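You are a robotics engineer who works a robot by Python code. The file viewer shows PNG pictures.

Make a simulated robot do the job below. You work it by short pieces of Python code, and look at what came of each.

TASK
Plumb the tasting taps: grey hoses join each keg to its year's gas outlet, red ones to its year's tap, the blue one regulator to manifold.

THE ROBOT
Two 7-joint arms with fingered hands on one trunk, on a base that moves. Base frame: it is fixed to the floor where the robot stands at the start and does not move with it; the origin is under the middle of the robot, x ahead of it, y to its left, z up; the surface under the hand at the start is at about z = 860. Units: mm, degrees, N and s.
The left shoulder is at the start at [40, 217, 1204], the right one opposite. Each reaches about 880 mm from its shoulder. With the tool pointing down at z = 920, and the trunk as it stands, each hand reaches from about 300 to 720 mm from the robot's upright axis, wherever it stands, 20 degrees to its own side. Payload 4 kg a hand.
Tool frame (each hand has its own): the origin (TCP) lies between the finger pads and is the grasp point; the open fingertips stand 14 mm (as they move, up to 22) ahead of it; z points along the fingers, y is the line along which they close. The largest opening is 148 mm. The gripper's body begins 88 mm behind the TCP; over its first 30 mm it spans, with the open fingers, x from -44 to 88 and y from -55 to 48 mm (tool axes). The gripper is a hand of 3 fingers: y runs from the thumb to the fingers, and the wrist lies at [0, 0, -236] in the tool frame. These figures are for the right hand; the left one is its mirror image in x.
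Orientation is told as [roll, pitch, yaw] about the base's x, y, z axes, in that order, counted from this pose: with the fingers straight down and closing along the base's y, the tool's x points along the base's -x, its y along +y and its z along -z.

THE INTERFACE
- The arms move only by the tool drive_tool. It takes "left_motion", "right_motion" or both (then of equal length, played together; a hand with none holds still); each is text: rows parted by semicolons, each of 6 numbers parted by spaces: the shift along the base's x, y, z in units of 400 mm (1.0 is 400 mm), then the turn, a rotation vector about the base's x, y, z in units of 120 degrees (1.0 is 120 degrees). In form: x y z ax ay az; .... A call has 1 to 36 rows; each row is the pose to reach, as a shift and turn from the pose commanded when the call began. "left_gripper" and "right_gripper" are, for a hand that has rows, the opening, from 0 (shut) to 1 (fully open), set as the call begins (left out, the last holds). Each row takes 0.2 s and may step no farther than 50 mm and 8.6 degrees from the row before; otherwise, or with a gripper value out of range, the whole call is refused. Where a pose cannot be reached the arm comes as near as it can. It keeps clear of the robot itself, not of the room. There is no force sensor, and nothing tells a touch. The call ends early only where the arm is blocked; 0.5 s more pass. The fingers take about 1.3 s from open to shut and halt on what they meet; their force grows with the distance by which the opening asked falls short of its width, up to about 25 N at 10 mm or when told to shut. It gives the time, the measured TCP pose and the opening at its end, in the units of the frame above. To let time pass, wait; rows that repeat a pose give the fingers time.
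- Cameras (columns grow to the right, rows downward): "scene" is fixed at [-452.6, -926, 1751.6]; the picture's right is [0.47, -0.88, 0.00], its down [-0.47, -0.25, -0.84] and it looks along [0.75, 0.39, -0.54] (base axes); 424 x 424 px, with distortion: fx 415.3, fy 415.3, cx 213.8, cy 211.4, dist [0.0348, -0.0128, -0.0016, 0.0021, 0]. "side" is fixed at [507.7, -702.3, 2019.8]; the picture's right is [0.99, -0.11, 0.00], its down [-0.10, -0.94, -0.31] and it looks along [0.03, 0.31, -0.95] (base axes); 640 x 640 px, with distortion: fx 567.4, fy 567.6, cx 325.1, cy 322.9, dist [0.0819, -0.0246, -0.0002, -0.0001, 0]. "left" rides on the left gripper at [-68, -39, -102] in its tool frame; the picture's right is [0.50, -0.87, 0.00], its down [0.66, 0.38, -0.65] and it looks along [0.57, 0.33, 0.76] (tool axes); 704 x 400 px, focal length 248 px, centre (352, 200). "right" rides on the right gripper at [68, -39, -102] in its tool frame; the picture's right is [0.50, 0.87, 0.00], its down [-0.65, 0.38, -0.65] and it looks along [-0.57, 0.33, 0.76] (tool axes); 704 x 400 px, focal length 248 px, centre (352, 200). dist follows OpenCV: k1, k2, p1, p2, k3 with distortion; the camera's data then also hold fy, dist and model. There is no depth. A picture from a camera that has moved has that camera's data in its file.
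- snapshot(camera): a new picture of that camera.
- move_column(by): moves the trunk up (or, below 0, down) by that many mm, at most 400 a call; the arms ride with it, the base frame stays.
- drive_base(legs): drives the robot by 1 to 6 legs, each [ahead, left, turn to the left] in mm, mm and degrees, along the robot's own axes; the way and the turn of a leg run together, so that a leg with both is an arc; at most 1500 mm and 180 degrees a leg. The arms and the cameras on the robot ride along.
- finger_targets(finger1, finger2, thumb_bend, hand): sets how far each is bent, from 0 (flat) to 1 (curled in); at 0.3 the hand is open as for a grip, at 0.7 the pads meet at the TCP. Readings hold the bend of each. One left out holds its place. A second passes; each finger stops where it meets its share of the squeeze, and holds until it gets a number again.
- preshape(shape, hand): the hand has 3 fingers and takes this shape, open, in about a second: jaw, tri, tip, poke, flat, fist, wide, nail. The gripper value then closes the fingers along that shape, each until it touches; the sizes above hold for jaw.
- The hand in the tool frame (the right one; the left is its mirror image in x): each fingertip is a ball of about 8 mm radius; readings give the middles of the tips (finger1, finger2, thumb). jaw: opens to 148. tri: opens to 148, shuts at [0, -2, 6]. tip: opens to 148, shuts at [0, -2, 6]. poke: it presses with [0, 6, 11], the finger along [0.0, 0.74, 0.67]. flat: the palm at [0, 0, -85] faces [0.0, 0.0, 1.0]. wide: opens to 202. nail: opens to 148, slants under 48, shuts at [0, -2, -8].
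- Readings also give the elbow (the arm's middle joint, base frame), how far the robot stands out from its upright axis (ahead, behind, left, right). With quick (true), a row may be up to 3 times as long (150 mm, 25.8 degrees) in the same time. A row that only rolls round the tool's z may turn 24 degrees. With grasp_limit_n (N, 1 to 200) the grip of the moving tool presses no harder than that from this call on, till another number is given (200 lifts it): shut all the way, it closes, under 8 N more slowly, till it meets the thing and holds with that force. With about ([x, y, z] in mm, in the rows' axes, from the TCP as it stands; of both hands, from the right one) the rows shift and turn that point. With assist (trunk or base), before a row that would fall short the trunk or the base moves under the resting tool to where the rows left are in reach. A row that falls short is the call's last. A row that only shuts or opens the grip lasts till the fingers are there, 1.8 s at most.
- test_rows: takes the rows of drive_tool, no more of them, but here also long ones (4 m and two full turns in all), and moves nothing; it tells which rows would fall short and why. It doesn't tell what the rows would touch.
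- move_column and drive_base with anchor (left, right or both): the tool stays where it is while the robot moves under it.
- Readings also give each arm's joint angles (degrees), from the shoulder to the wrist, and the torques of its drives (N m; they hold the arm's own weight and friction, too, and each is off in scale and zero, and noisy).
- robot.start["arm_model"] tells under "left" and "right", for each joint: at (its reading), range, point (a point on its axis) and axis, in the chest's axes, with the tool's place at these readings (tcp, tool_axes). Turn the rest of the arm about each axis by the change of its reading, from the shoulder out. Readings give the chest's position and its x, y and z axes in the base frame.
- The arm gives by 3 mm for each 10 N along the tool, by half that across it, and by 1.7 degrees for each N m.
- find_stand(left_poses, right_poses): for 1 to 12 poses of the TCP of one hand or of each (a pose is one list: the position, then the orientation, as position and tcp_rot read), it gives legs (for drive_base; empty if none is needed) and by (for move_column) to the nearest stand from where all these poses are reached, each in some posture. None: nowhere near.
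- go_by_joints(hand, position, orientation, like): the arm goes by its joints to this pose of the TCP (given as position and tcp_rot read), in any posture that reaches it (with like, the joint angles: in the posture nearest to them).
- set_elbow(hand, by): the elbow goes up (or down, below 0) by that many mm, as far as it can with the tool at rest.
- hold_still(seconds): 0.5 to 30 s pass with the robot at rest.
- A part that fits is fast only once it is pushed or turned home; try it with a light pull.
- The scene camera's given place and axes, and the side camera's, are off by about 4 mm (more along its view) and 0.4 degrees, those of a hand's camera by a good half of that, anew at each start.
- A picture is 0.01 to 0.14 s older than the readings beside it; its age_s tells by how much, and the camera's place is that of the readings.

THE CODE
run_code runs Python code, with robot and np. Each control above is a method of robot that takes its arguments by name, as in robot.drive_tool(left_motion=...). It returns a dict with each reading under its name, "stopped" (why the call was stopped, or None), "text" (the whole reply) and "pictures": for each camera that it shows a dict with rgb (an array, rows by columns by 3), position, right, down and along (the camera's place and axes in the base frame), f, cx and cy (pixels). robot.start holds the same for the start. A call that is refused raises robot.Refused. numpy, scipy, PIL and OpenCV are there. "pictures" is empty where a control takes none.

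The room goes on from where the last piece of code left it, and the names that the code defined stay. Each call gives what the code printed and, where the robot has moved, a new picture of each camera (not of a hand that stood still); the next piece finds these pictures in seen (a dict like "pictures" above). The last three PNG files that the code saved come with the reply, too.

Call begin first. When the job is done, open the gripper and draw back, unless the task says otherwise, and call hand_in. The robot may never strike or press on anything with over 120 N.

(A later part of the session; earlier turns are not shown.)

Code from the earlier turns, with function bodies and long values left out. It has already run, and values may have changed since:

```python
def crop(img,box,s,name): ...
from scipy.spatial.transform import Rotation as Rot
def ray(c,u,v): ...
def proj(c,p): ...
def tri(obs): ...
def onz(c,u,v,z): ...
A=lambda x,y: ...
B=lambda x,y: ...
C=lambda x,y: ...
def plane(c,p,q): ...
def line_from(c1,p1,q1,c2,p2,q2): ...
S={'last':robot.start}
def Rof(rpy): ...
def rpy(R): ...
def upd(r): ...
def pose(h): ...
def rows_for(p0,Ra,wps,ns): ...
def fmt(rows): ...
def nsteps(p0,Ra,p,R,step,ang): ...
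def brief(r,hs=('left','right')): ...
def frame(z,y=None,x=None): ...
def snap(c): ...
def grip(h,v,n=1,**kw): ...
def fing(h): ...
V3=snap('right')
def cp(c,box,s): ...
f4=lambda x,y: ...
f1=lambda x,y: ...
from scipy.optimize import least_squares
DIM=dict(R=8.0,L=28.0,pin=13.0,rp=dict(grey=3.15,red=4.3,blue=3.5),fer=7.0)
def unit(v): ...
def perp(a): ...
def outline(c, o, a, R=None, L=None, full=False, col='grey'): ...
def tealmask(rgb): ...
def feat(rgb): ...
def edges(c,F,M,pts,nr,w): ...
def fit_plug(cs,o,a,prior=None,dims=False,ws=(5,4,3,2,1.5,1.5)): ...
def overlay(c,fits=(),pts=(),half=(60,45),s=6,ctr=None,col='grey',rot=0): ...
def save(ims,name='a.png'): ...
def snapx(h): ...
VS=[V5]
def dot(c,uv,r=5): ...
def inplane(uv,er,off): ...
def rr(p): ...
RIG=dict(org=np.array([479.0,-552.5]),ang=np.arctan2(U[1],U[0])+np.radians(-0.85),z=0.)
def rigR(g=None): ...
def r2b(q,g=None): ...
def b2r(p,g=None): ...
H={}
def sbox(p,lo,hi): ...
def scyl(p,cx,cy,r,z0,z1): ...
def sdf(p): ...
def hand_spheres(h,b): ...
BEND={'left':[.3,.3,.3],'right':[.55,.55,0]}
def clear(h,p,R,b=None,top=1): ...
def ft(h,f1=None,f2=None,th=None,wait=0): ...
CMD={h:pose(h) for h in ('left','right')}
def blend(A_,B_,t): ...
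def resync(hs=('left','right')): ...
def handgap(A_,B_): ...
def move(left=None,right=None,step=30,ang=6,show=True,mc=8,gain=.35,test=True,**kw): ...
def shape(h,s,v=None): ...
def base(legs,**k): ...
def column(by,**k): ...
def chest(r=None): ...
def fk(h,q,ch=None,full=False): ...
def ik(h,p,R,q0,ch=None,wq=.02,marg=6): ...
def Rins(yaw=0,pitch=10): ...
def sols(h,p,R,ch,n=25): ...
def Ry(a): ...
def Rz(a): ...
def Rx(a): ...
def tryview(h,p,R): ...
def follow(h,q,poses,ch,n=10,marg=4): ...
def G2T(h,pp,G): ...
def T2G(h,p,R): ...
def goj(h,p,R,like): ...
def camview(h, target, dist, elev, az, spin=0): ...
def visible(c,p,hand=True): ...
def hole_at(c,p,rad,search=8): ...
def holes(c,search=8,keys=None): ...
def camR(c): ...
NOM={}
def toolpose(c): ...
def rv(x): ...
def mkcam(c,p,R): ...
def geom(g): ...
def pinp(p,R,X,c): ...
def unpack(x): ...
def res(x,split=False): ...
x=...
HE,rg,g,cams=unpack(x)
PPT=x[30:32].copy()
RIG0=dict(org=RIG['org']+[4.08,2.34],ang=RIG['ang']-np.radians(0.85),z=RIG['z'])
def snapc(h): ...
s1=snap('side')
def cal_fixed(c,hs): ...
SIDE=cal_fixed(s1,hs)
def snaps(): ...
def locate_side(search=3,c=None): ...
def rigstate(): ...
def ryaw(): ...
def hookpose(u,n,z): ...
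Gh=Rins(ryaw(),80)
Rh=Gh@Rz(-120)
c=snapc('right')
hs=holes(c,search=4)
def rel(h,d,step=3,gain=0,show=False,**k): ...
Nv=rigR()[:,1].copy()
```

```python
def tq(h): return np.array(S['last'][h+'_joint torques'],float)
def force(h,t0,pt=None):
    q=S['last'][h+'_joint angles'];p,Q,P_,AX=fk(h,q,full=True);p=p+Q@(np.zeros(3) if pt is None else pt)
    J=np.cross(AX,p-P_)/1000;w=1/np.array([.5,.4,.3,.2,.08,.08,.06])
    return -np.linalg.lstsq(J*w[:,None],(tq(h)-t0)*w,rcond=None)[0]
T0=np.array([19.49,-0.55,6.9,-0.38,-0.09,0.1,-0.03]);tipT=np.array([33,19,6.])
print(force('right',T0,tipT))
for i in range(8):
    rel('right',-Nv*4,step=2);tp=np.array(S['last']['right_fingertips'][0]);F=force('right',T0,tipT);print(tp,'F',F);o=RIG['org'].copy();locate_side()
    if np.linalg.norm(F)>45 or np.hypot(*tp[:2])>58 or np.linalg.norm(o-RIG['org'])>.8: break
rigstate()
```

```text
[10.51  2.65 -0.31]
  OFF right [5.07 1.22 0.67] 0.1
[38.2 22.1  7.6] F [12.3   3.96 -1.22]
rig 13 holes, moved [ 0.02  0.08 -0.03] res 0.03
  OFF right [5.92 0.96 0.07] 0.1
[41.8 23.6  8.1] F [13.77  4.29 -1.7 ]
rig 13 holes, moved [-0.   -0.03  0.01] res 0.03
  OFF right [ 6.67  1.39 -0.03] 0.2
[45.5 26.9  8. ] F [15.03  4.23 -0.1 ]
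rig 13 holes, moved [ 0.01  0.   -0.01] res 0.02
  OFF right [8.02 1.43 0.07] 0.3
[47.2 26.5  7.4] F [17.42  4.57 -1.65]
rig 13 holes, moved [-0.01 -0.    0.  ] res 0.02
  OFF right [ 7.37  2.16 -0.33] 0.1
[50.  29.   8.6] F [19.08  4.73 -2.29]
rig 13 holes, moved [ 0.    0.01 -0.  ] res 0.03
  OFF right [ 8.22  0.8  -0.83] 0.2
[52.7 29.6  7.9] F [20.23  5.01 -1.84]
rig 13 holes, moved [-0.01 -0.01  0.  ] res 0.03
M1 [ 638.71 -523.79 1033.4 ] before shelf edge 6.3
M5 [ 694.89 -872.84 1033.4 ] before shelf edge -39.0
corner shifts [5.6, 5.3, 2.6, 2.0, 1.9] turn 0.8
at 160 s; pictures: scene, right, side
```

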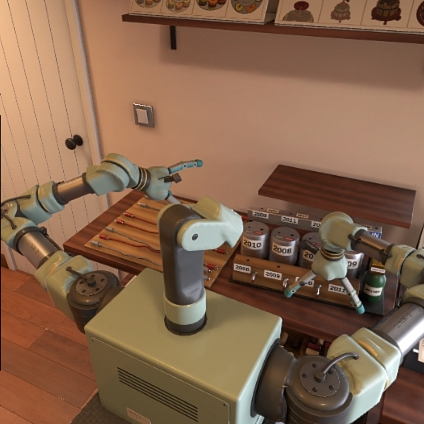

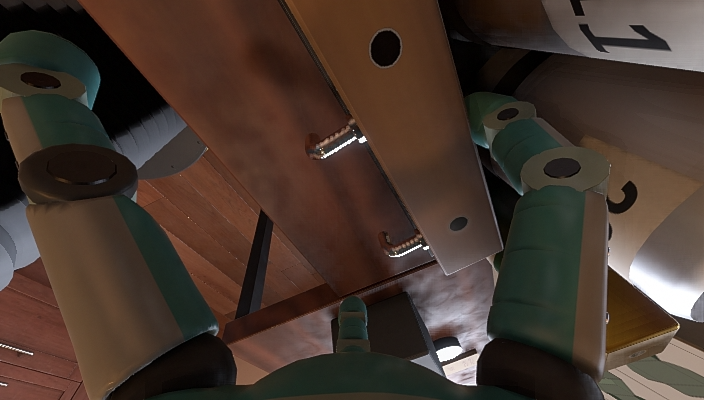

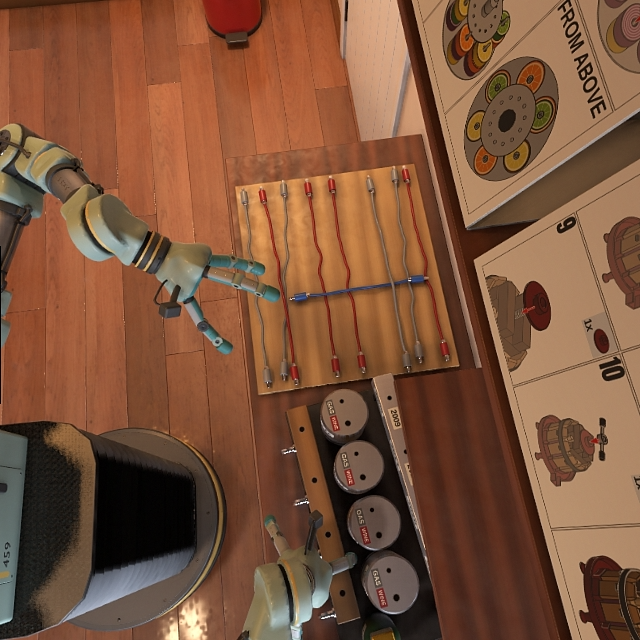

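```python
move(right=hookpose(237.5,29.5,929),mc=None,step=5,gain=0);fing('right')
move(right=hookpose(237.5,28,1060),mc=2,step=15)
locate_side()
def hook2(u,n,z,pit=85,r=38):
    R=Rins(ryaw(),pit)@Rz(-180);return r2b([u,n,z])-R@np.array([0,r/2,6.]),R
for u in (276,280,284):
    for pit in (80,88): print(u,pit,clear('right',*hook2(u,29.5,927,pit),b=[.535,.535,0.05],top=4))
print(H['REG'])
```

```text
right [ 510.1 -784.   930.3] [   5.     8.7 -140.4] gap 114.0 q [ 92  26 -94  86 114 -97 141] elb [  301 -1017  1180]
right fingers gap 114.0 bend [0.58, 0.05, 0.09] tips [[26.2, 16.4, 5.8], [-94.1, 54.7, -10.7], [0.0, -109.0, -11.4]]
right [ 509.  -785.2 1062.9] [   5.     8.7 -140.4] gap 108.8 q [ 107   25  -94   81  132 -107  141] elb [  291 -1005  1263]
rig 11 holes, moved [ 0.01 -0.   -0.01] res 0.03
276 80 [(1.6, 'bottle', 'f2_1'), (2.5, 'bar', 'f2_2'), (4.8, 'keg', 'f1_0'), (40.8, 'spout', 'f2_2')]
276 88 [(-1.1, 'keg', 'f1_0'), (0.0, 'bottle', 'f2_1'), (2.6, 'bar', 'f2_2'), (40.9, 'spout', 'f2_2')]
280 80 [(-2.1, 'bottle', 'f2_1'), (2.5, 'bar', 'f2_2'), (7.1, 'keg', 'f1_0'), (40.8, 'spout', 'f2_2')]
280 88 [(-3.8, 'bottle', 'f2_1'), (1.4, 'keg', 'f1_0'), (2.6, 'bar', 'f2_2'), (40.9, 'spout', 'f2_2')]
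284 80 [(-5.5, 'bottle', 'f2_1'), (2.5, 'bar', 'f2_2'), (9.5, 'keg', 'f1_0'), (40.8, 'spout', 'f2_2')]
284 88 [(-7.4, 'bottle', 'f2_1'), (2.6, 'bar', 'f2_2'), (4.1, 'keg', 'f1_0'), (40.9, 'spout', 'f2_2')]
[368.64  45.31 997.46]
at 165 s; pictures: scene, right, side
```

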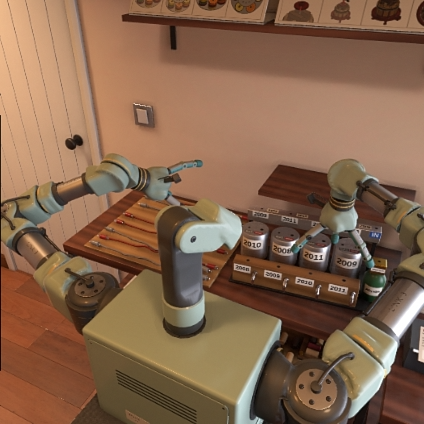

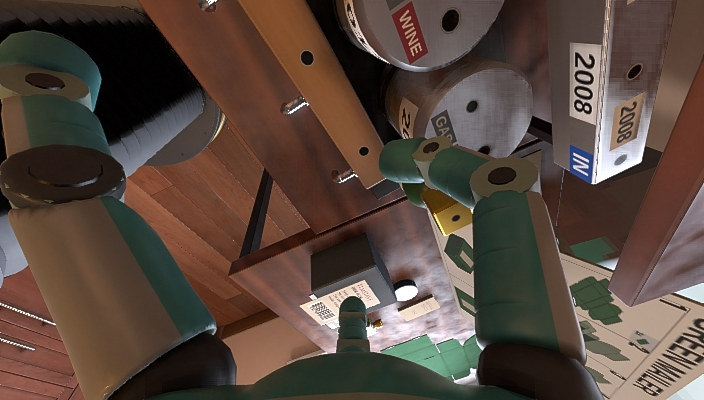

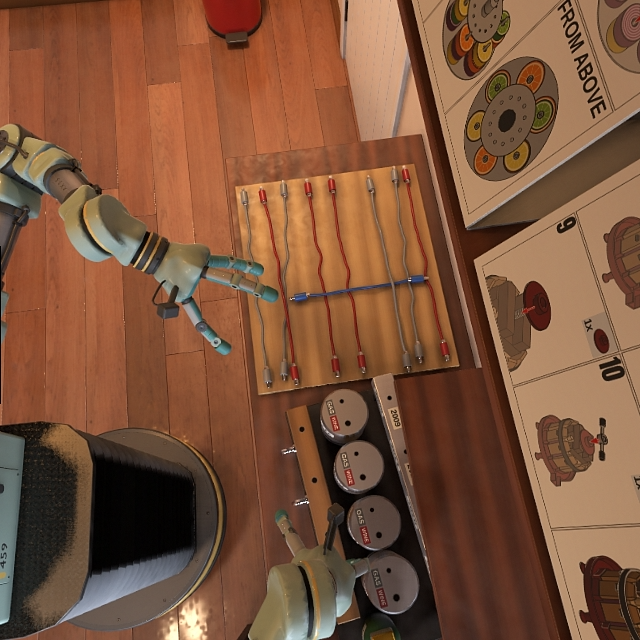

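```python
ft('right',.535,.535,.05,wait=1);fing('right')
print(clear('right',*hook2(276,29.5,928,72),top=5))
move(right=hook2(276,24,1060,72),ang=8)
move(right=hook2(276,29.5,985,72),mc=3,step=20)
move(right=hook2(276,29.5,928,72),mc=1.5,step=8);fing('right');T0=tq('right');tipT=np.array([0,20,6.])
import io,contextlib
def quiet(f,*a,**k):
    with contextlib.redirect_stdout(io.StringIO()): return f(*a,**k)
for i in range(8):
    quiet(rel,'right',-Nv*4,step=2);tp=np.array(S['last']['right_fingertips']);F=force('right',T0,tipT);print(tp[0],tp[1],'F',F);o=RIG['org'].copy();m5=r2b(H['M5']);locate_side()
    if np.linalg.norm(F)>55 or np.hypot(*tp[0,:2])>58 or np.hypot(*tp[1,:2])>52 or np.linalg.norm(m5-r2b(H['M5']))>1: break
rigstate()
```

```text
right fingers gap 118.6 bend [0.53, 0.52, 0.19] tips [[33.9, 18.8, 6.3], [-35.0, 21.2, 6.9], [0.3, -109.3, -11.2]]
[(2.4, 'bar', 'f2_2'), (3.9, 'bottle', 'f2_1'), (7.3, 'keg', 'f2_2'), (40.5, 'spout', 'f3_1'), (40.5, 'table', 'f3_2')]
right [ 527.1 -821.6 1062.1] [ 17.8  -0.3 -80.8] gap 118.7 q [  97   31  -78   88  120 -115   85] elb [  285 -1045  1213]
right [ 531. -819.  986.] [ 18.    0.2 -80.9] gap 118.7 q [  88   32  -78   90  110 -108   82] elb [  285 -1050  1162]
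right [ 532.6 -822.6  931. ] [ 17.9   0.2 -80.9] gap 118.7 q [  82   32  -78   91  102 -103   80] elb [  279 -1049  1124]
right fingers gap 118.7 bend [0.53, 0.53, 0.19] tips [[33.9, 18.8, 6.3], [-34.4, 19.1, 5.7], [0.3, -109.3, -11.2]]
[33.9 20.   5.9] [-34.1  20.    6.2] F [-0.43 -0.28  1.46]
rig 12 holes, moved [-0.01  0.01  0.01] res 0.03
[34.1 21.5  6.9] [-35.5  21.8   6.4] F [ 5.72  0.63 -0.48]
rig 12 holes, moved [-0.01  0.01 -0.  ] res 0.03
[34.8 24.4  7.7] [-35.7  24.    7. ] F [9.2  1.95 0.97]
rig 12 holes, moved [-0.    0.01 -0.  ] res 0.03
[35.3 24.1  4.3] [-33.6  24.2   4.7] F [19.59  2.65 -2.94]
rig 12 holes, moved [ 0.   -0.01  0.  ] res 0.03
[34.8 26.5  7.1] [-35.2  26.6   7.5] F [22.66  4.25 -2.37]
rig 12 holes, moved [-0.01  0.01 -0.  ] res 0.03
[34.6 26.2  7.3] [-34.2  27.1   7.7] F [30.78  5.95 -3.03]
rig 12 holes, moved [-0.   -0.01  0.  ] res 0.03
[35.8 29.8  6.7] [-34.7  29.3   6.6] F [28.3   6.08 -4.09]
rig 12 holes, moved [-0.46  0.63 -0.71] res 0.03
M1 [ 638.56 -525.17 1033.4 ] before shelf edge 6.5
M5 [ 690.34 -874.9  1033.4 ] before shelf edge -34.4
corner shifts [5.0, 4.9, 4.0, 3.9, 4.4] turn 0.1
at 180 s; pictures: scene, right, side
```

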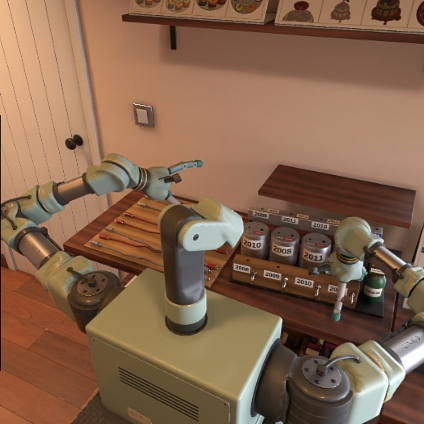

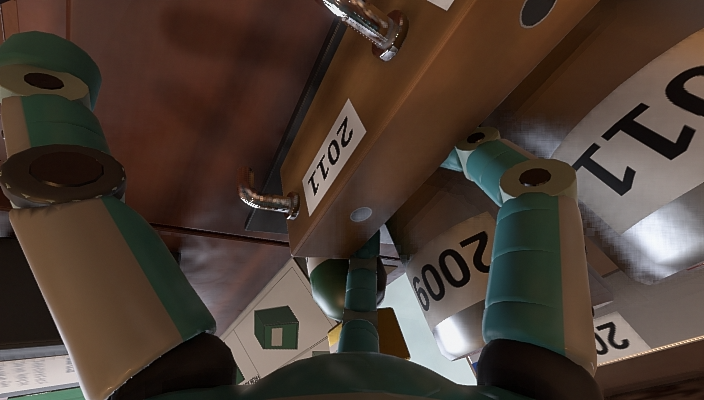

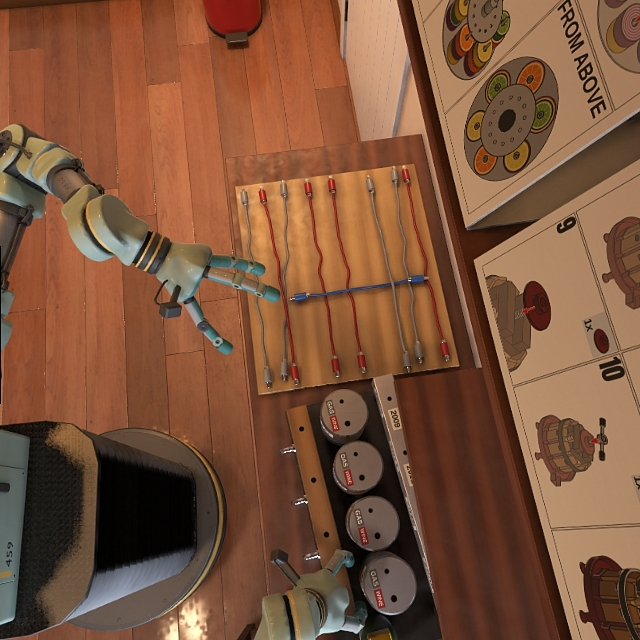

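```python
def m5gap(k='M5'):
    p=r2b(H[k]);return 644.5+0.031*(-507-p[1])-p[0]
for i in range(14):
    a0=RIG['ang'];quiet(rel,'right',-rigR()[:,1]*4,step=1.5);quiet(locate_side,4)
    tp=np.array(S['last']['right_fingertips']);F=force('right',T0,tipT)
    da=np.degrees(RIG['ang']-a0)
    quiet(move,right=(None,Rz(da)@CMD['right'][1]),mc=None,gain=0,test=False)
    print(tp[0],tp[1],'F',F,round(m5gap(),1),round(m5gap('M1'),1))
    if np.linalg.norm(F)>55 or m5gap()>12: break
locate_side();rigstate()
```

```text
[35.2 32.   6. ] [-33.3  30.6   6.2] F [30.66  6.29 -4.24] -32.2 6.6
[35.2 32.   6. ] [-33.3  30.6   6.2] F [29.92  5.83 -4.  ] -27.5 6.8
[36.5 32.1  5.9] [-33.3  30.6   6.2] F [30.31  6.26 -2.71] -23.2 7.1
[36.5 32.1  5.9] [-31.9  31.1   6.8] F [29.41  6.61 -3.12] -18.7 7.6
[38.  32.7  6.2] [-31.2  32.4   6.2] F [28.86  6.44 -2.22] -14.2 7.9
[38.4 32.6  5.5] [-31.2  32.4   6.2] F [31.66  6.82 -2.93] -11.3 8.2
[38.4 32.6  5.5] [-31.4  30.5   5.6] F [28.43  6.13 -2.1 ] -5.0 8.8
[38.4 32.6  5.5] [-31.1  31.5   6.2] F [29.09  6.05 -2.52] 0.1 9.4
[38.4 32.6  5.5] [-30.7  31.9   6.2] F [29.91  5.85 -0.4 ] 3.5 9.6
[38.8 33.4  5.7] [-30.7  31.9   6.2] F [29.    6.09  0.41] 9.0 10.2
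[38.8 33.4  5.7] [-30.1  32.    6.5] F [30.29  7.01 -0.2 ] 12.9 10.6
rig 15 holes, moved [-0.06  0.05 -0.07] res 0.04
M1 [ 634.87 -540.54 1033.4 ] before shelf edge 10.7
M5 [ 643.09 -893.98 1033.4 ] before shelf edge 13.4
corner shifts [8.0, 19.5, 59.3, 61.9, 31.6] turn -7.0
at 195 s; pictures: scene, right, side
```

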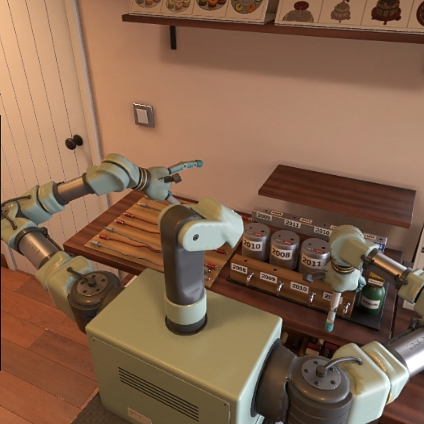

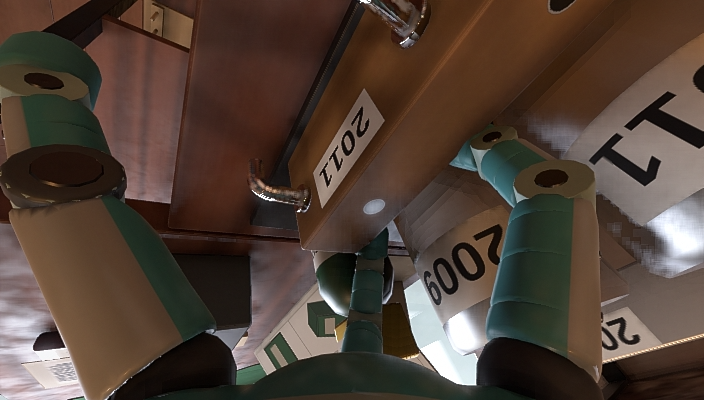

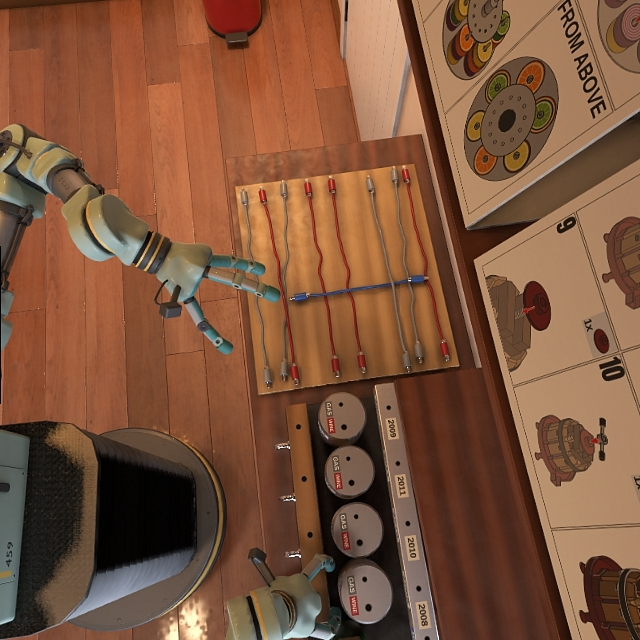

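```python
move(right=hook2(276,28.5,928,72),mc=None,step=3,gain=0);fing('right');print(force('right',T0,tipT))
move(right=hook2(276,28.5,1000,72),mc=0,step=10)
move(right=hook2(276,0,1100,72),mc=3)
locate_side();rigstate()
move(right=G2T('right',[420,-900,1120],Rins(25,50)),ang=8)
```

```text
right [ 490.3 -822.   933.1] [ 18.5  -0.4 -88.4] gap 109.8 q [  84   35  -82  102  103 -106   99] elb [  275 -1063  1133]
  OFF right [ 3.22 -1.99  2.5 ] 0.7
right fingers gap 109.8 bend [0.56, 0.54, 0.32] tips [[32.8, 13.6, 3.7], [-35.2, 12.4, 4.6], [0.2, -106.9, -9.9]]
[ 6.88 -1.88  3.99]
right [ 487.  -819.9 1001.8] [ 17.9  -0.2 -88.7] gap 111.5 q [  92   34  -81  102  113 -112  101] elb [  276 -1061  1185]
right [ 461.1 -820.4 1102.9] [ 18.1  -0.2 -88.8] gap 111.5 q [ 106   34  -83  101  130 -118  106] elb [  263 -1065  1259]
rig 16 holes, moved [ 0.   -0.01 -0.  ] res 0.04
M1 [ 634.87 -540.55 1033.4 ] before shelf edge 10.7
M5 [ 643.07 -893.99 1033.4 ] before shelf edge 13.4
corner shifts [8.0, 19.6, 59.3, 61.9, 31.6] turn -7.0
right [ 422.6 -899.9 1133.3] [  22.8   34.  -117.9] gap 111.5 q [101  61 -71 123 113 -94 128] elb [  153 -1188  1211]
at 203 s; pictures: scene, right, left, side
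```

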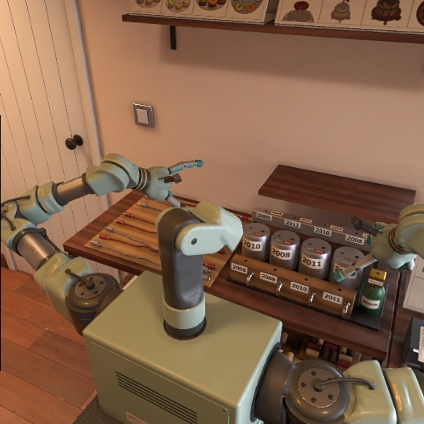

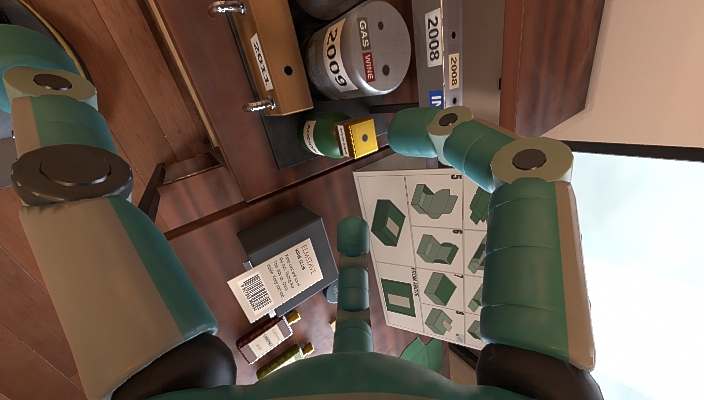

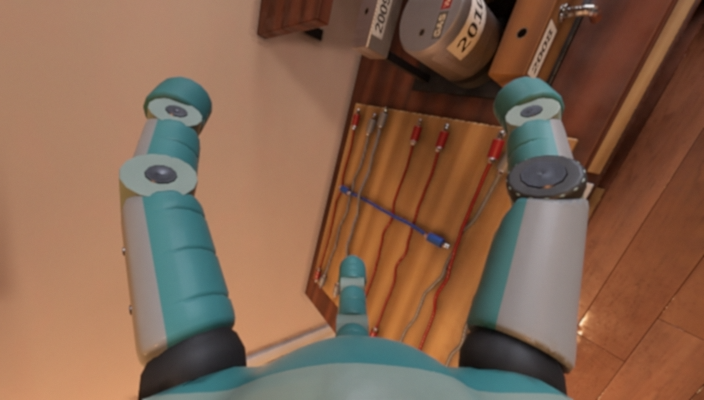

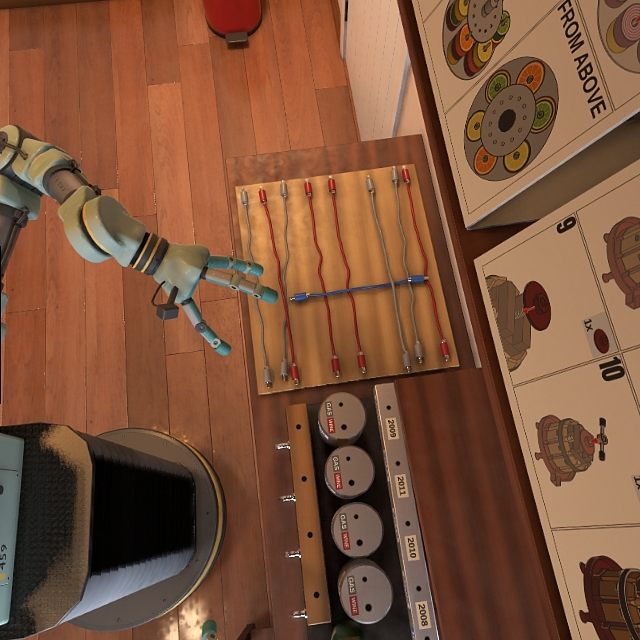

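```python
shape('right','jaw');fing('right')
move(left=G2T('left',[420,-440,1130],Rins(-25,50)),show=False)
r=base([[30,450,0]])
def Gpick(a,tilt=0,lean=0):
    # a: pin direction; tilt>0 leans the wrist toward the hose; lean>0 leans it toward the robot
    a=unit([a[0],a[1],0]);G=frame([0,0,-1],y=a)
    G=Rot.from_rotvec(np.cross(a,[0,0,1.])*np.radians(tilt)).as_matrix()@G
    return Ry(-lean)@G if lean else G
print(Gpick([0,-1,0],10).round(2))
for h in ('left','right'): ft(h,0.,.58,.58)
upd(robot.hold_still(seconds=1));fing('left');fing('right')
PR=np.array([414.5,-421,868.5]);PL=np.array([395,-8,868.5])
move(right=G2T('right',PR+[0,0,190],Gpick([.04,-1,0])),left=G2T('left',PL+[0,0,190],Gpick([-.04,1,0])),ang=8)
```

```text
right jaw gap 147.3 bend [0.3, 0.3, 0.31] tips [[70.6, 40.9, 5.5], [-70.6, 41.4, 5.8], [0.6, -83.2, 5.3]]
base [-55.0, -210.9, 0.3] None
[[ 1.    0.    0.  ]
 [ 0.   -0.98 -0.17]
 [ 0.    0.17 -0.98]]
left fingers gap 117.6 bend [0.01, 0.57, 0.57] tips [[-96.5, 55.7, -13.8], [27.7, 16.3, 6.1], [0.8, -32.4, 6.2]]
right fingers gap 118.0 bend [0.01, 0.57, 0.57] tips [[97.1, 56.5, -14.1], [-28.8, 16.2, 5.8], [0.0, -32.3, 6.5]]
left [ 396.5  -20.1 1065.8] [  -0.1   -0.1 -117.9] gap 117.6 q [ 107   41  -87  109  150 -123   84] elb [ 269  228 1251]
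right [ 414.6 -415.  1065.4] [  0.    0.4 -57.8] gap 118.0 q [ 105   42  -85  106  150 -126   78] elb [ 271 -650 1241]
  OFF right [ 0.48 -3.49  0.9 ] 0.4
at 214 s; pictures: scene, right, left, side
```

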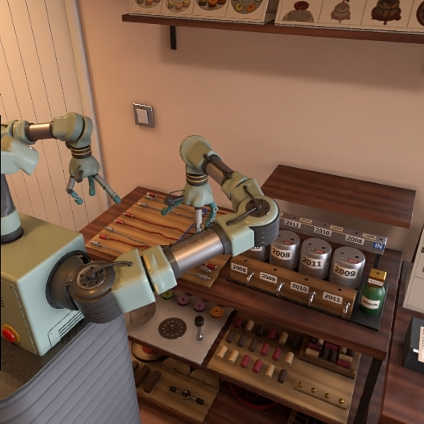

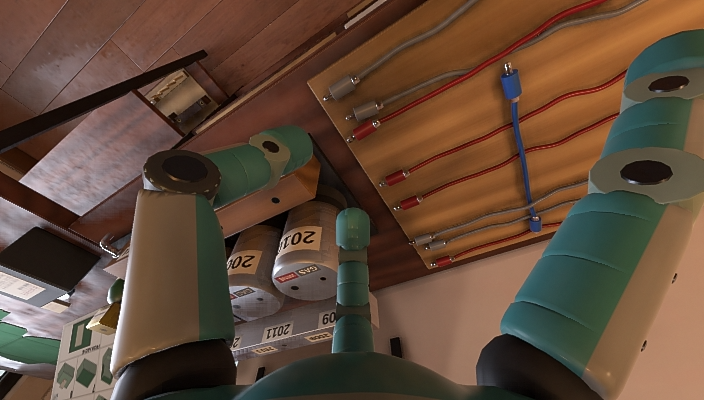

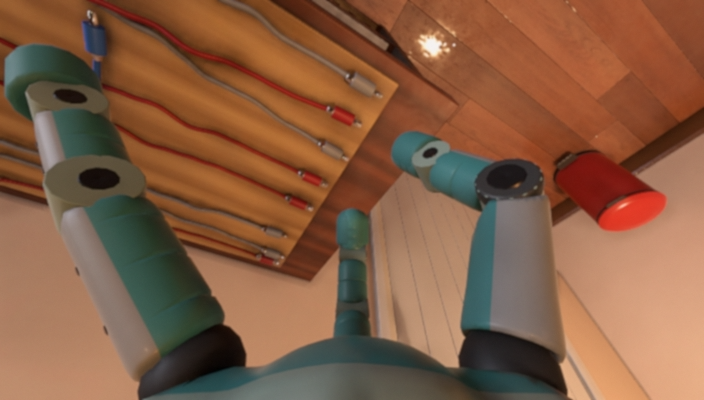

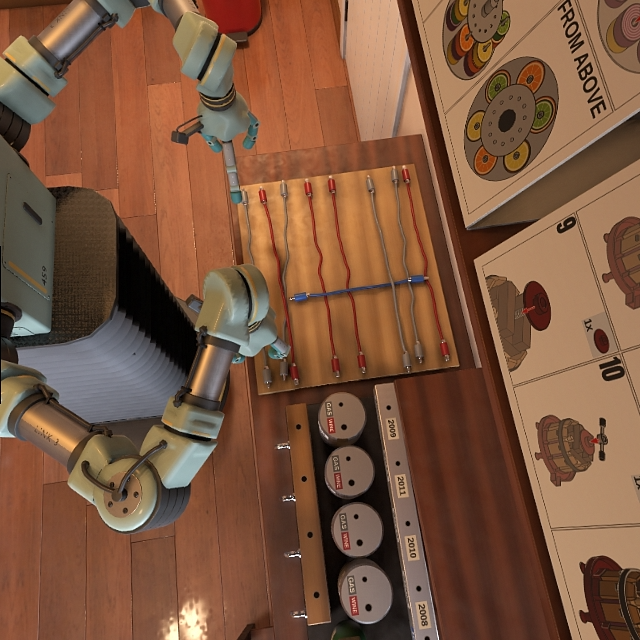

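```python
ZA=868.5
def board_fit(cs,o,a,wz=1.,ws=(7,5,4,3,2,1.5)):
    return fit_plug(cs,o,a,prior=lambda o,a:[(o[2]-ZA)*wz,a[2]*60*min(1,wz+.3)],ws=ws)
def guess(c,front,rear):
    f=onz(c,*front,ZA);r=onz(c,*rear,ZA);a=unit(f-r);return (f+r)/2+a*DIM['L']/2,a
cR=snapc('right');cL=snapc('left')
fR=board_fit([cR],*guess(cR,(332,94),(353,82)));fL=board_fit([cL],*guess(cL,(374,90),(350,78)))
print(fR,fL)
SP=20.
def pinchpt(f,s=None): return f['o']-f['a']*(s or SP)
move(right=G2T('right',pinchpt(fR)+[0,0,45],Gpick(fR['a'])),left=G2T('left',pinchpt(fL)+[0,0,45],Gpick(fL['a'])))
cR2=snapc('right');cL2=snapc('left')
for c1,c2,f in ((cR,cR2,fR),(cL,cL2,fL)):
    print(board_fit([c2],f['o'],f['a']));print(' free',board_fit([c2],f['o'],f['a'],wz=0));print(' two',board_fit([c1,c2],f['o'],f['a'],wz=0))
fR=board_fit([cR2],fR['o'],fR['a']);fL=board_fit([cL2],fL['o'],fL['a'])
save([overlay(cR2,[fR],half=(50,40)),overlay(cL2,[fL],half=(50,40))])
```

```text
{'o': array([ 417.35, -443.73,  868.12]), 'a': array([ 0.05, -1.  , -0.  ]), 'R': 8.5, 'L': 28.5, 'n': 46, 'q': 0.44034908348567237} {'o': array([393.84,   5.82, 868.24]), 'a': array([-0.04,  1.  , -0.  ]), 'R': 8.5, 'L': 28.5, 'n': 46, 'q': 0.3604156036211186}
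left [393.3 -26.6 919.7] [   0.    -0.1 -117.8] gap 117.6 q [  88   42  -86  115  127 -114   82] elb [ 275  229 1143]
right [ 414.7 -413.8  920.8] [ -0.1  -0.1 -57.4] gap 118.0 q [  85   44  -81  111  128 -118   74] elb [ 278 -655 1133]
{'o': array([ 418.67, -443.51,  868.33]), 'a': array([ 0.02, -1.  ,  0.01]), 'R': 8.5, 'L': 28.5, 'n': 45, 'q': 0.6088924092047279}
 free {'o': array([ 418.52, -443.63,  868.74]), 'a': array([-0.01, -1.  ,  0.07]), 'R': 8.5, 'L': 28.5, 'n': 43, 'q': 0.4562181527730556}
 two {'o': array([ 416.83, -442.14,  872.16]), 'a': array([ 0.06, -1.  , -0.04]), 'R': 8.5, 'L': 28.5, 'n': 85, 'q': 0.5911252525980135}
{'o': array([395.6 ,   6.28, 868.95]), 'a': array([-0.06,  1.  ,  0.  ]), 'R': 8.5, 'L': 28.5, 'n': 39, 'q': 0.30964695001993703}
 free {'o': array([394.07,   5.56, 872.27]), 'a': array([-0.08,  1.  ,  0.04]), 'R': 8.5, 'L': 28.5, 'n': 39, 'q': 0.29902811301391796}
 two {'o': array([392.73,   4.22, 874.89]), 'a': array([-0.05,  1.  , -0.02]), 'R': 8.5, 'L': 28.5, 'n': 85, 'q': 0.5040801258682497}
at 216 s; pictures: scene, right, left, side, a.png
```

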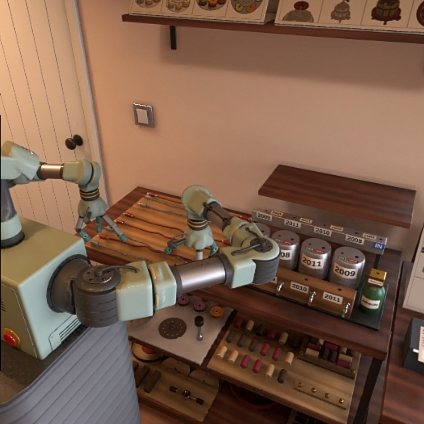

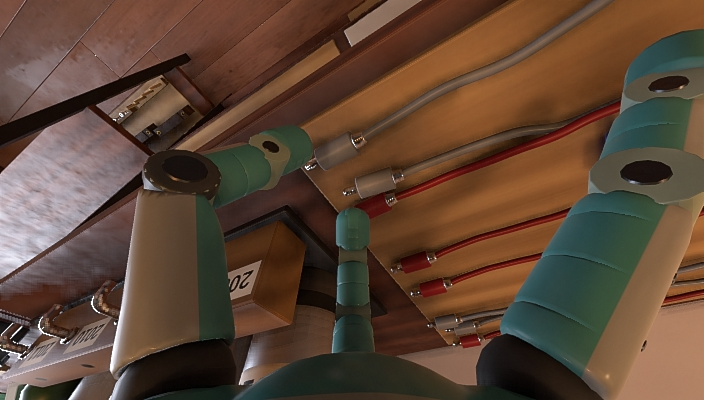

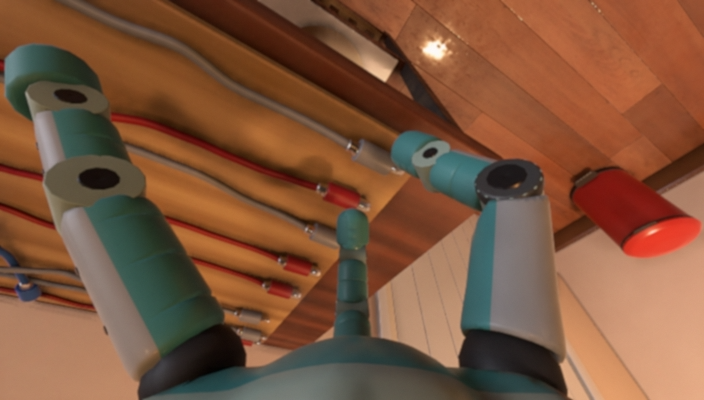

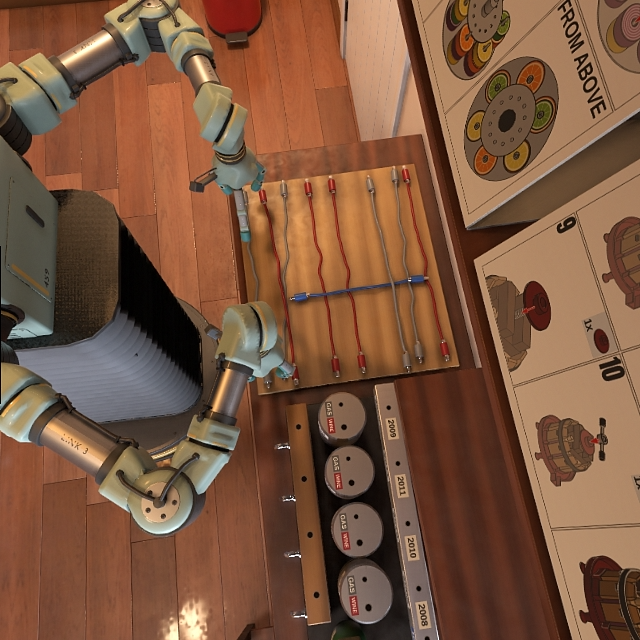

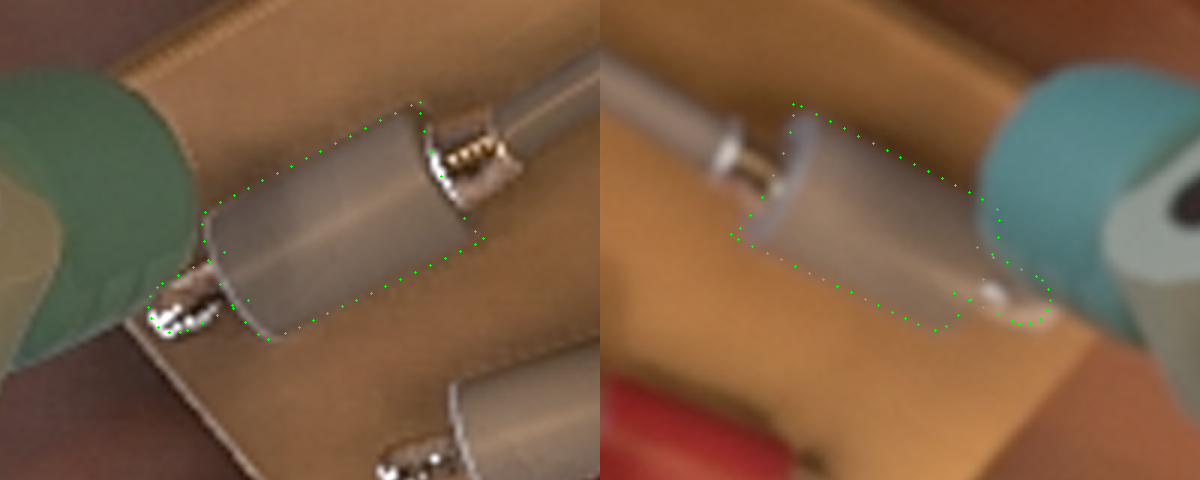

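```python
ZA=872.5;DIM.update(R=8.2,L=28.)
fR=board_fit([cR2],fR['o'],fR['a']);fL=board_fit([cL2],fL['o'],fL['a']);print(fR,fL)
for h in ('left','right'): ft(h,None,.615,.61)
fing('left');fing('right')
move(right=G2T('right',pinchpt(fR)+[-1,0,12],Gpick(fR['a'])),left=G2T('left',pinchpt(fL)+[0,0,12],Gpick(fL['a'])),mc=None,step=10)
def tipsw(h):
    p,R=pose(h);return np.array(S['last'][h+'_fingertips'])@R.T+p
h='left'
rel(h,[0,0,-2]);T0=tq(h)
for i in range(9):
    quiet(rel,h,[0,0,-2]);F=force(h,T0);print(round(CMD[h][0][2]-6,1),tipsw(h)[1:,2],'F',F)
    if F[2]>4: break
```

```text
{'o': array([ 416.52, -441.72,  872.68]), 'a': array([ 0.01, -1.  ,  0.01]), 'R': 8.2, 'L': 28.0, 'n': 42, 'q': 0.48508996479752986} {'o': array([393.69,   4.44, 873.22]), 'a': array([-0.06,  1.  ,  0.  ]), 'R': 8.2, 'L': 28.0, 'n': 39, 'q': 0.335119076699397}
left fingers gap 113.1 bend [0.01, 0.61, 0.61] tips [[-96.5, 55.7, -13.8], [21.1, 11.5, 5.4], [0.0, -24.3, 6.8]]
right fingers gap 113.4 bend [0.01, 0.61, 0.6] tips [[97.1, 56.5, -14.1], [-21.1, 12.4, 6.9], [-0.3, -24.8, 6.0]]
left [395.2 -26.8 892.3] [   0.1    0.1 -116.9] gap 113.1 q [  84   42  -86  115  122 -112   82] elb [ 278  229 1126]
right [ 415.1 -413.2  890.7] [ -0.2   0.1 -59.2] gap 113.4 q [  81   43  -82  111  123 -116   75] elb [ 277 -657 1108]
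881.6 [882.26 880.76] F [ 0.12  0.21 -0.  ]
879.6 [880.16 878.66] F [ 0.36 -0.11 -0.29]
877.6 [878.48 876.92] F [0.76 0.   1.06]
875.6 [878.27 876.57] F [ 1.6  -0.2   2.98]
873.6 [878.96 876.93] F [ 1.   -0.25  5.25]
at 223 s; pictures: scene, right, left, side
```

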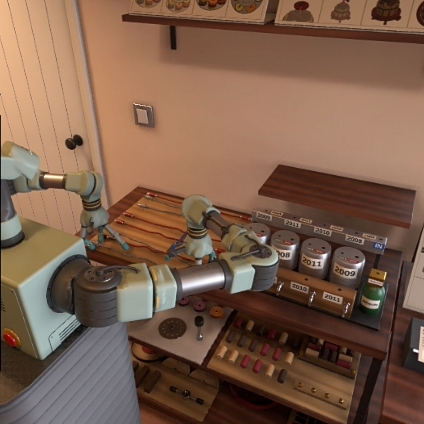

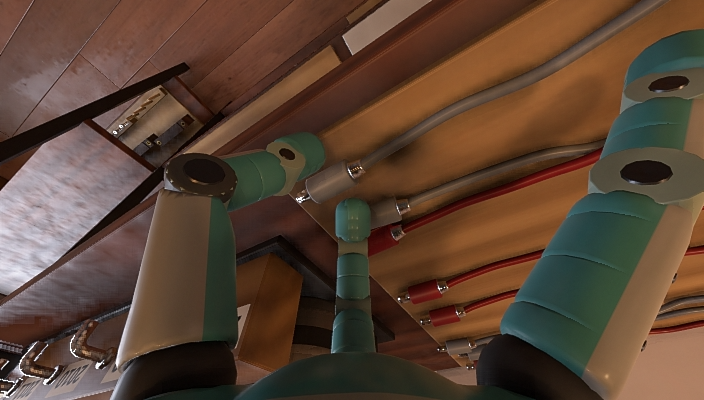

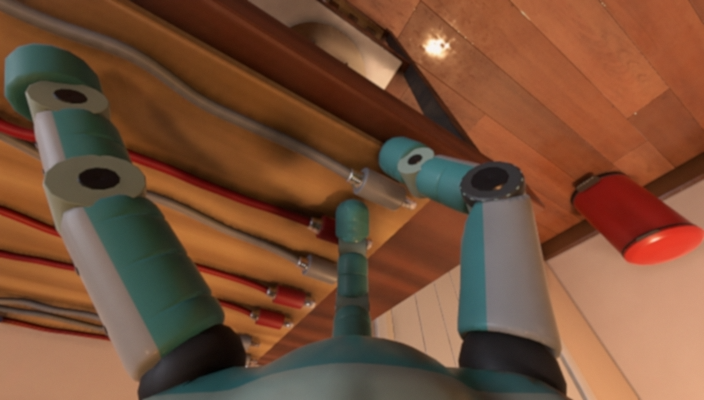

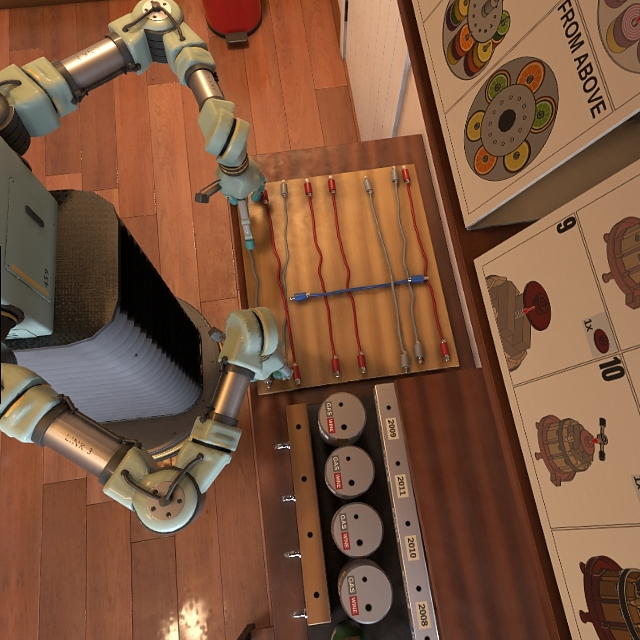

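```python
rel('left',[0,0,4.5])
def recal(c,h='right'):
    t,Rc=NOM[h];u,_,vt=np.linalg.svd(camR(c));R=(u@vt)@Rc.T;p=c['position']-R@t
    if 'tp' in c: p,R=blend((c['tp'],c['tR']),(p,R),.5)
    t,Rc=HE[h];d=mkcam(c,p+R@t,R@Rc);d['cx']+=PPT[0];d['cy']+=PPT[1];return d
vs=[recal(c) for c in [V3]+VS[:3]+VS[4:]]
f=fit_plug(vs,[415,-441,874],[.04,-1,0],dims=True,ws=(9,7,5,4,3,2,2));print(f)
cR3=snapc('right');cL3=snapc('left')
f=fit_plug(vs+[cR,cR2,cR3],f['o'],f['a'],dims=True,ws=(7,5,4,3,2,2));print(f)
f2=fit_plug([cL,cL2,cL3],fL['o'],fL['a'],dims=True,ws=(7,5,4,3,2,2));print(f2)
save([overlay(c,[f],half=(40,35),s=4) for c in vs],'a.png')
save([overlay(cR3,[f],half=(60,45),pts=tipsw('right')[1:]),overlay(cL3,[f2],half=(60,45),pts=tipsw('left')[1:])],'b.png')
```

```text
{'o': array([ 416.33, -440.57,  874.6 ]), 'a': array([ 0.05, -1.  ,  0.02]), 'R': np.float64(8.28206600889519), 'L': np.float64(26.296866755307985), 'n': 204, 'q': 0.7166958900744097}
{'o': array([ 416.28, -440.82,  874.61]), 'a': array([ 0.05, -1.  ,  0.02]), 'R': np.float64(8.239965401260404), 'L': np.float64(26.473201092810182), 'n': 333, 'q': 0.7305637664427062}
{'o': array([391.84,   3.3 , 877.32]), 'a': array([-0.04,  1.  , -0.03]), 'R': np.float64(8.119837063994211), 'L': np.float64(28.457883280254602), 'n': 121, 'q': 0.5745757157667128}
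at 224 s; pictures: scene, side, a.png, b.png
```

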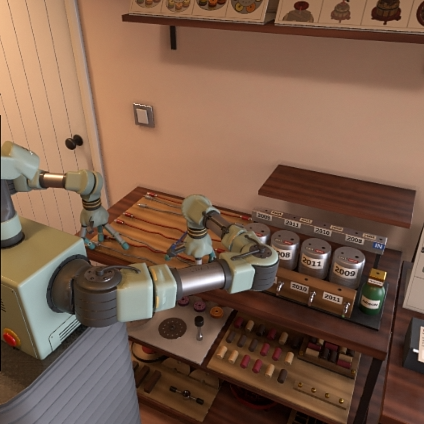

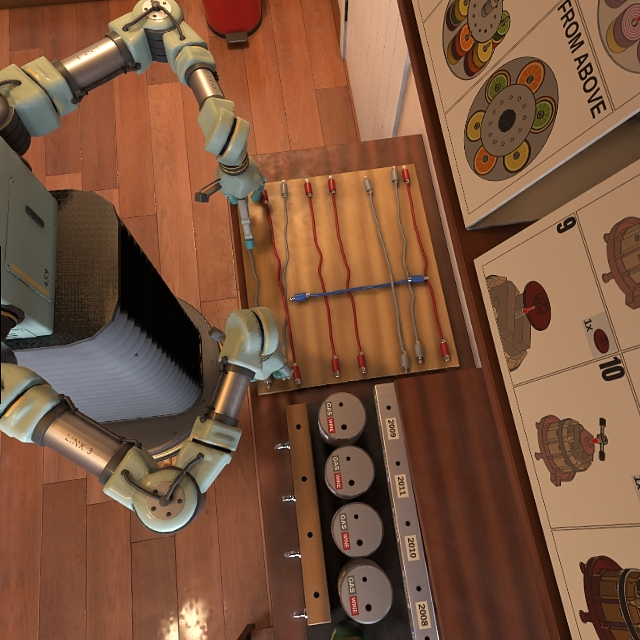

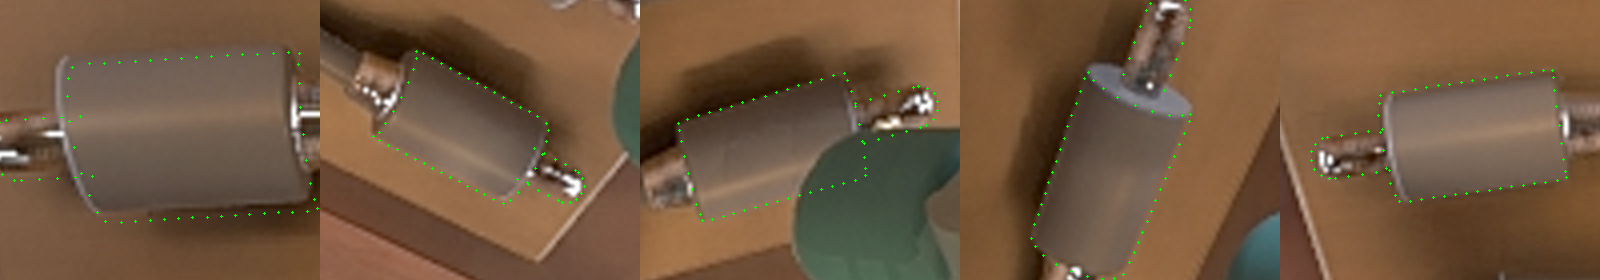

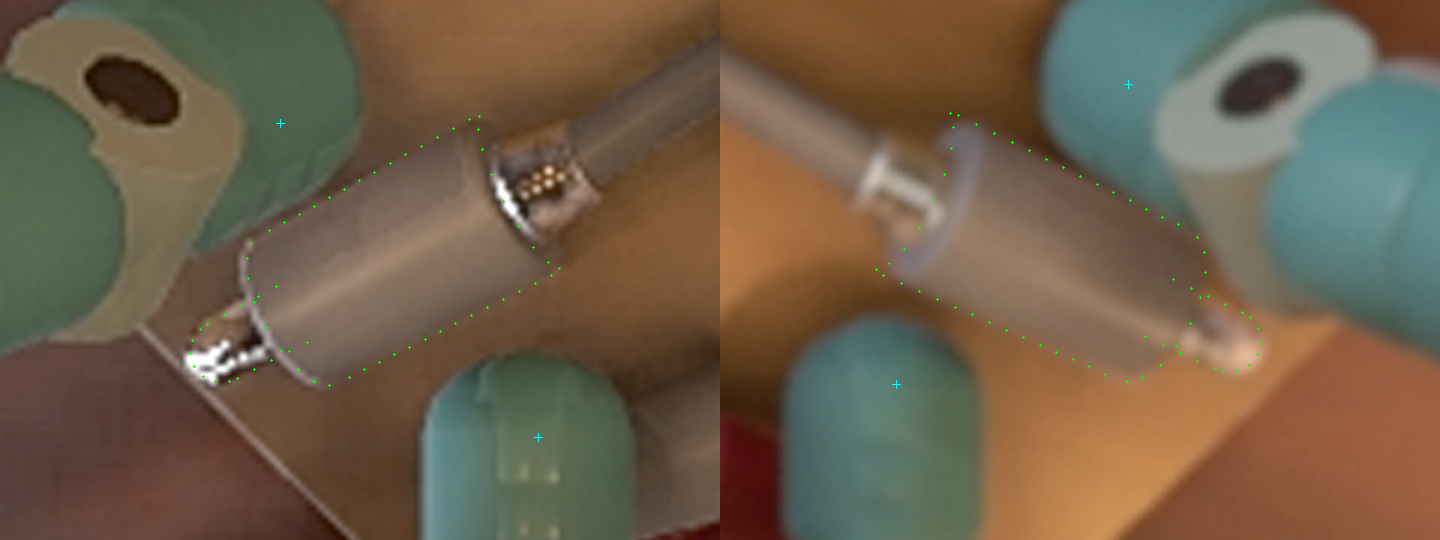

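```python
ZA=875.7;DIM.update(R=8.0,L=26.7);ZB=867.5
fL=board_fit([cL3],f2['o'],f2['a']);fR=board_fit([cR3],f['o'],f['a']);print(fL,fR)
def inG(c,f):
    pp,G=T2G(c['h'],c['tp'],c['tR']);return G.T@(f['o']-pp),G.T@f['a']
print(inG(cL3,fL),inG(cR3,fR))
def nudge_to(h,c,target,**k):
    pp,G=T2G(h,c['tp'],c['tR']);d=target-pp;rel(h,d,**k);return d
print(nudge_to('left',cL3,np.r_[pinchpt(fL,19)[:2],877.3]))
T0=tq('left')
ft('left',None,.78,.78,wait=1);fing('left');print(force('left',T0))
c=snapc('left');f=board_fit([c],fL['o'],fL['a'],wz=.3);print(f,inG(c,f))
save([overlay(c,[f],half=(70,50),pts=tipsw('left')[1:])],'a.png')
```

```text
{'o': array([392.24,   5.47, 876.78]), 'a': array([-0.05,  1.  , -0.01]), 'R': 8.0, 'L': 26.7, 'n': 37, 'q': 0.5070037644129097} {'o': array([ 414.96, -440.47,  876.72]), 'a': array([ 0.05, -1.  ,  0.01]), 'R': 8.0, 'L': 26.7, 'n': 40, 'q': 0.3929873778414225}
(array([ 1.11, 22.84,  1.71]), array([-0.01,  1.  ,  0.01])) (array([ 0.27, 18.21,  6.98]), array([ 0.03,  1.  , -0.01]))
[-1.47  3.77 -1.14]
left fingers gap 100.2 bend [0.01, 0.63, 0.69] tips [[-96.5, 55.7, -13.8], [13.7, 18.2, 6.3], [0.5, -2.6, 1.3]]
[-2.59 -0.27  0.05]
{'o': array([401.18,  10.49, 874.3 ]), 'a': array([ 0.53,  0.85, -0.01]), 'R': 8.0, 'L': 26.7, 'n': 10, 'q': 0.381923513415409} (array([-9.59, 22.93,  3.54]), array([-0.58,  0.82,  0.02]))
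at 227 s; pictures: scene, left, side, a.png
```

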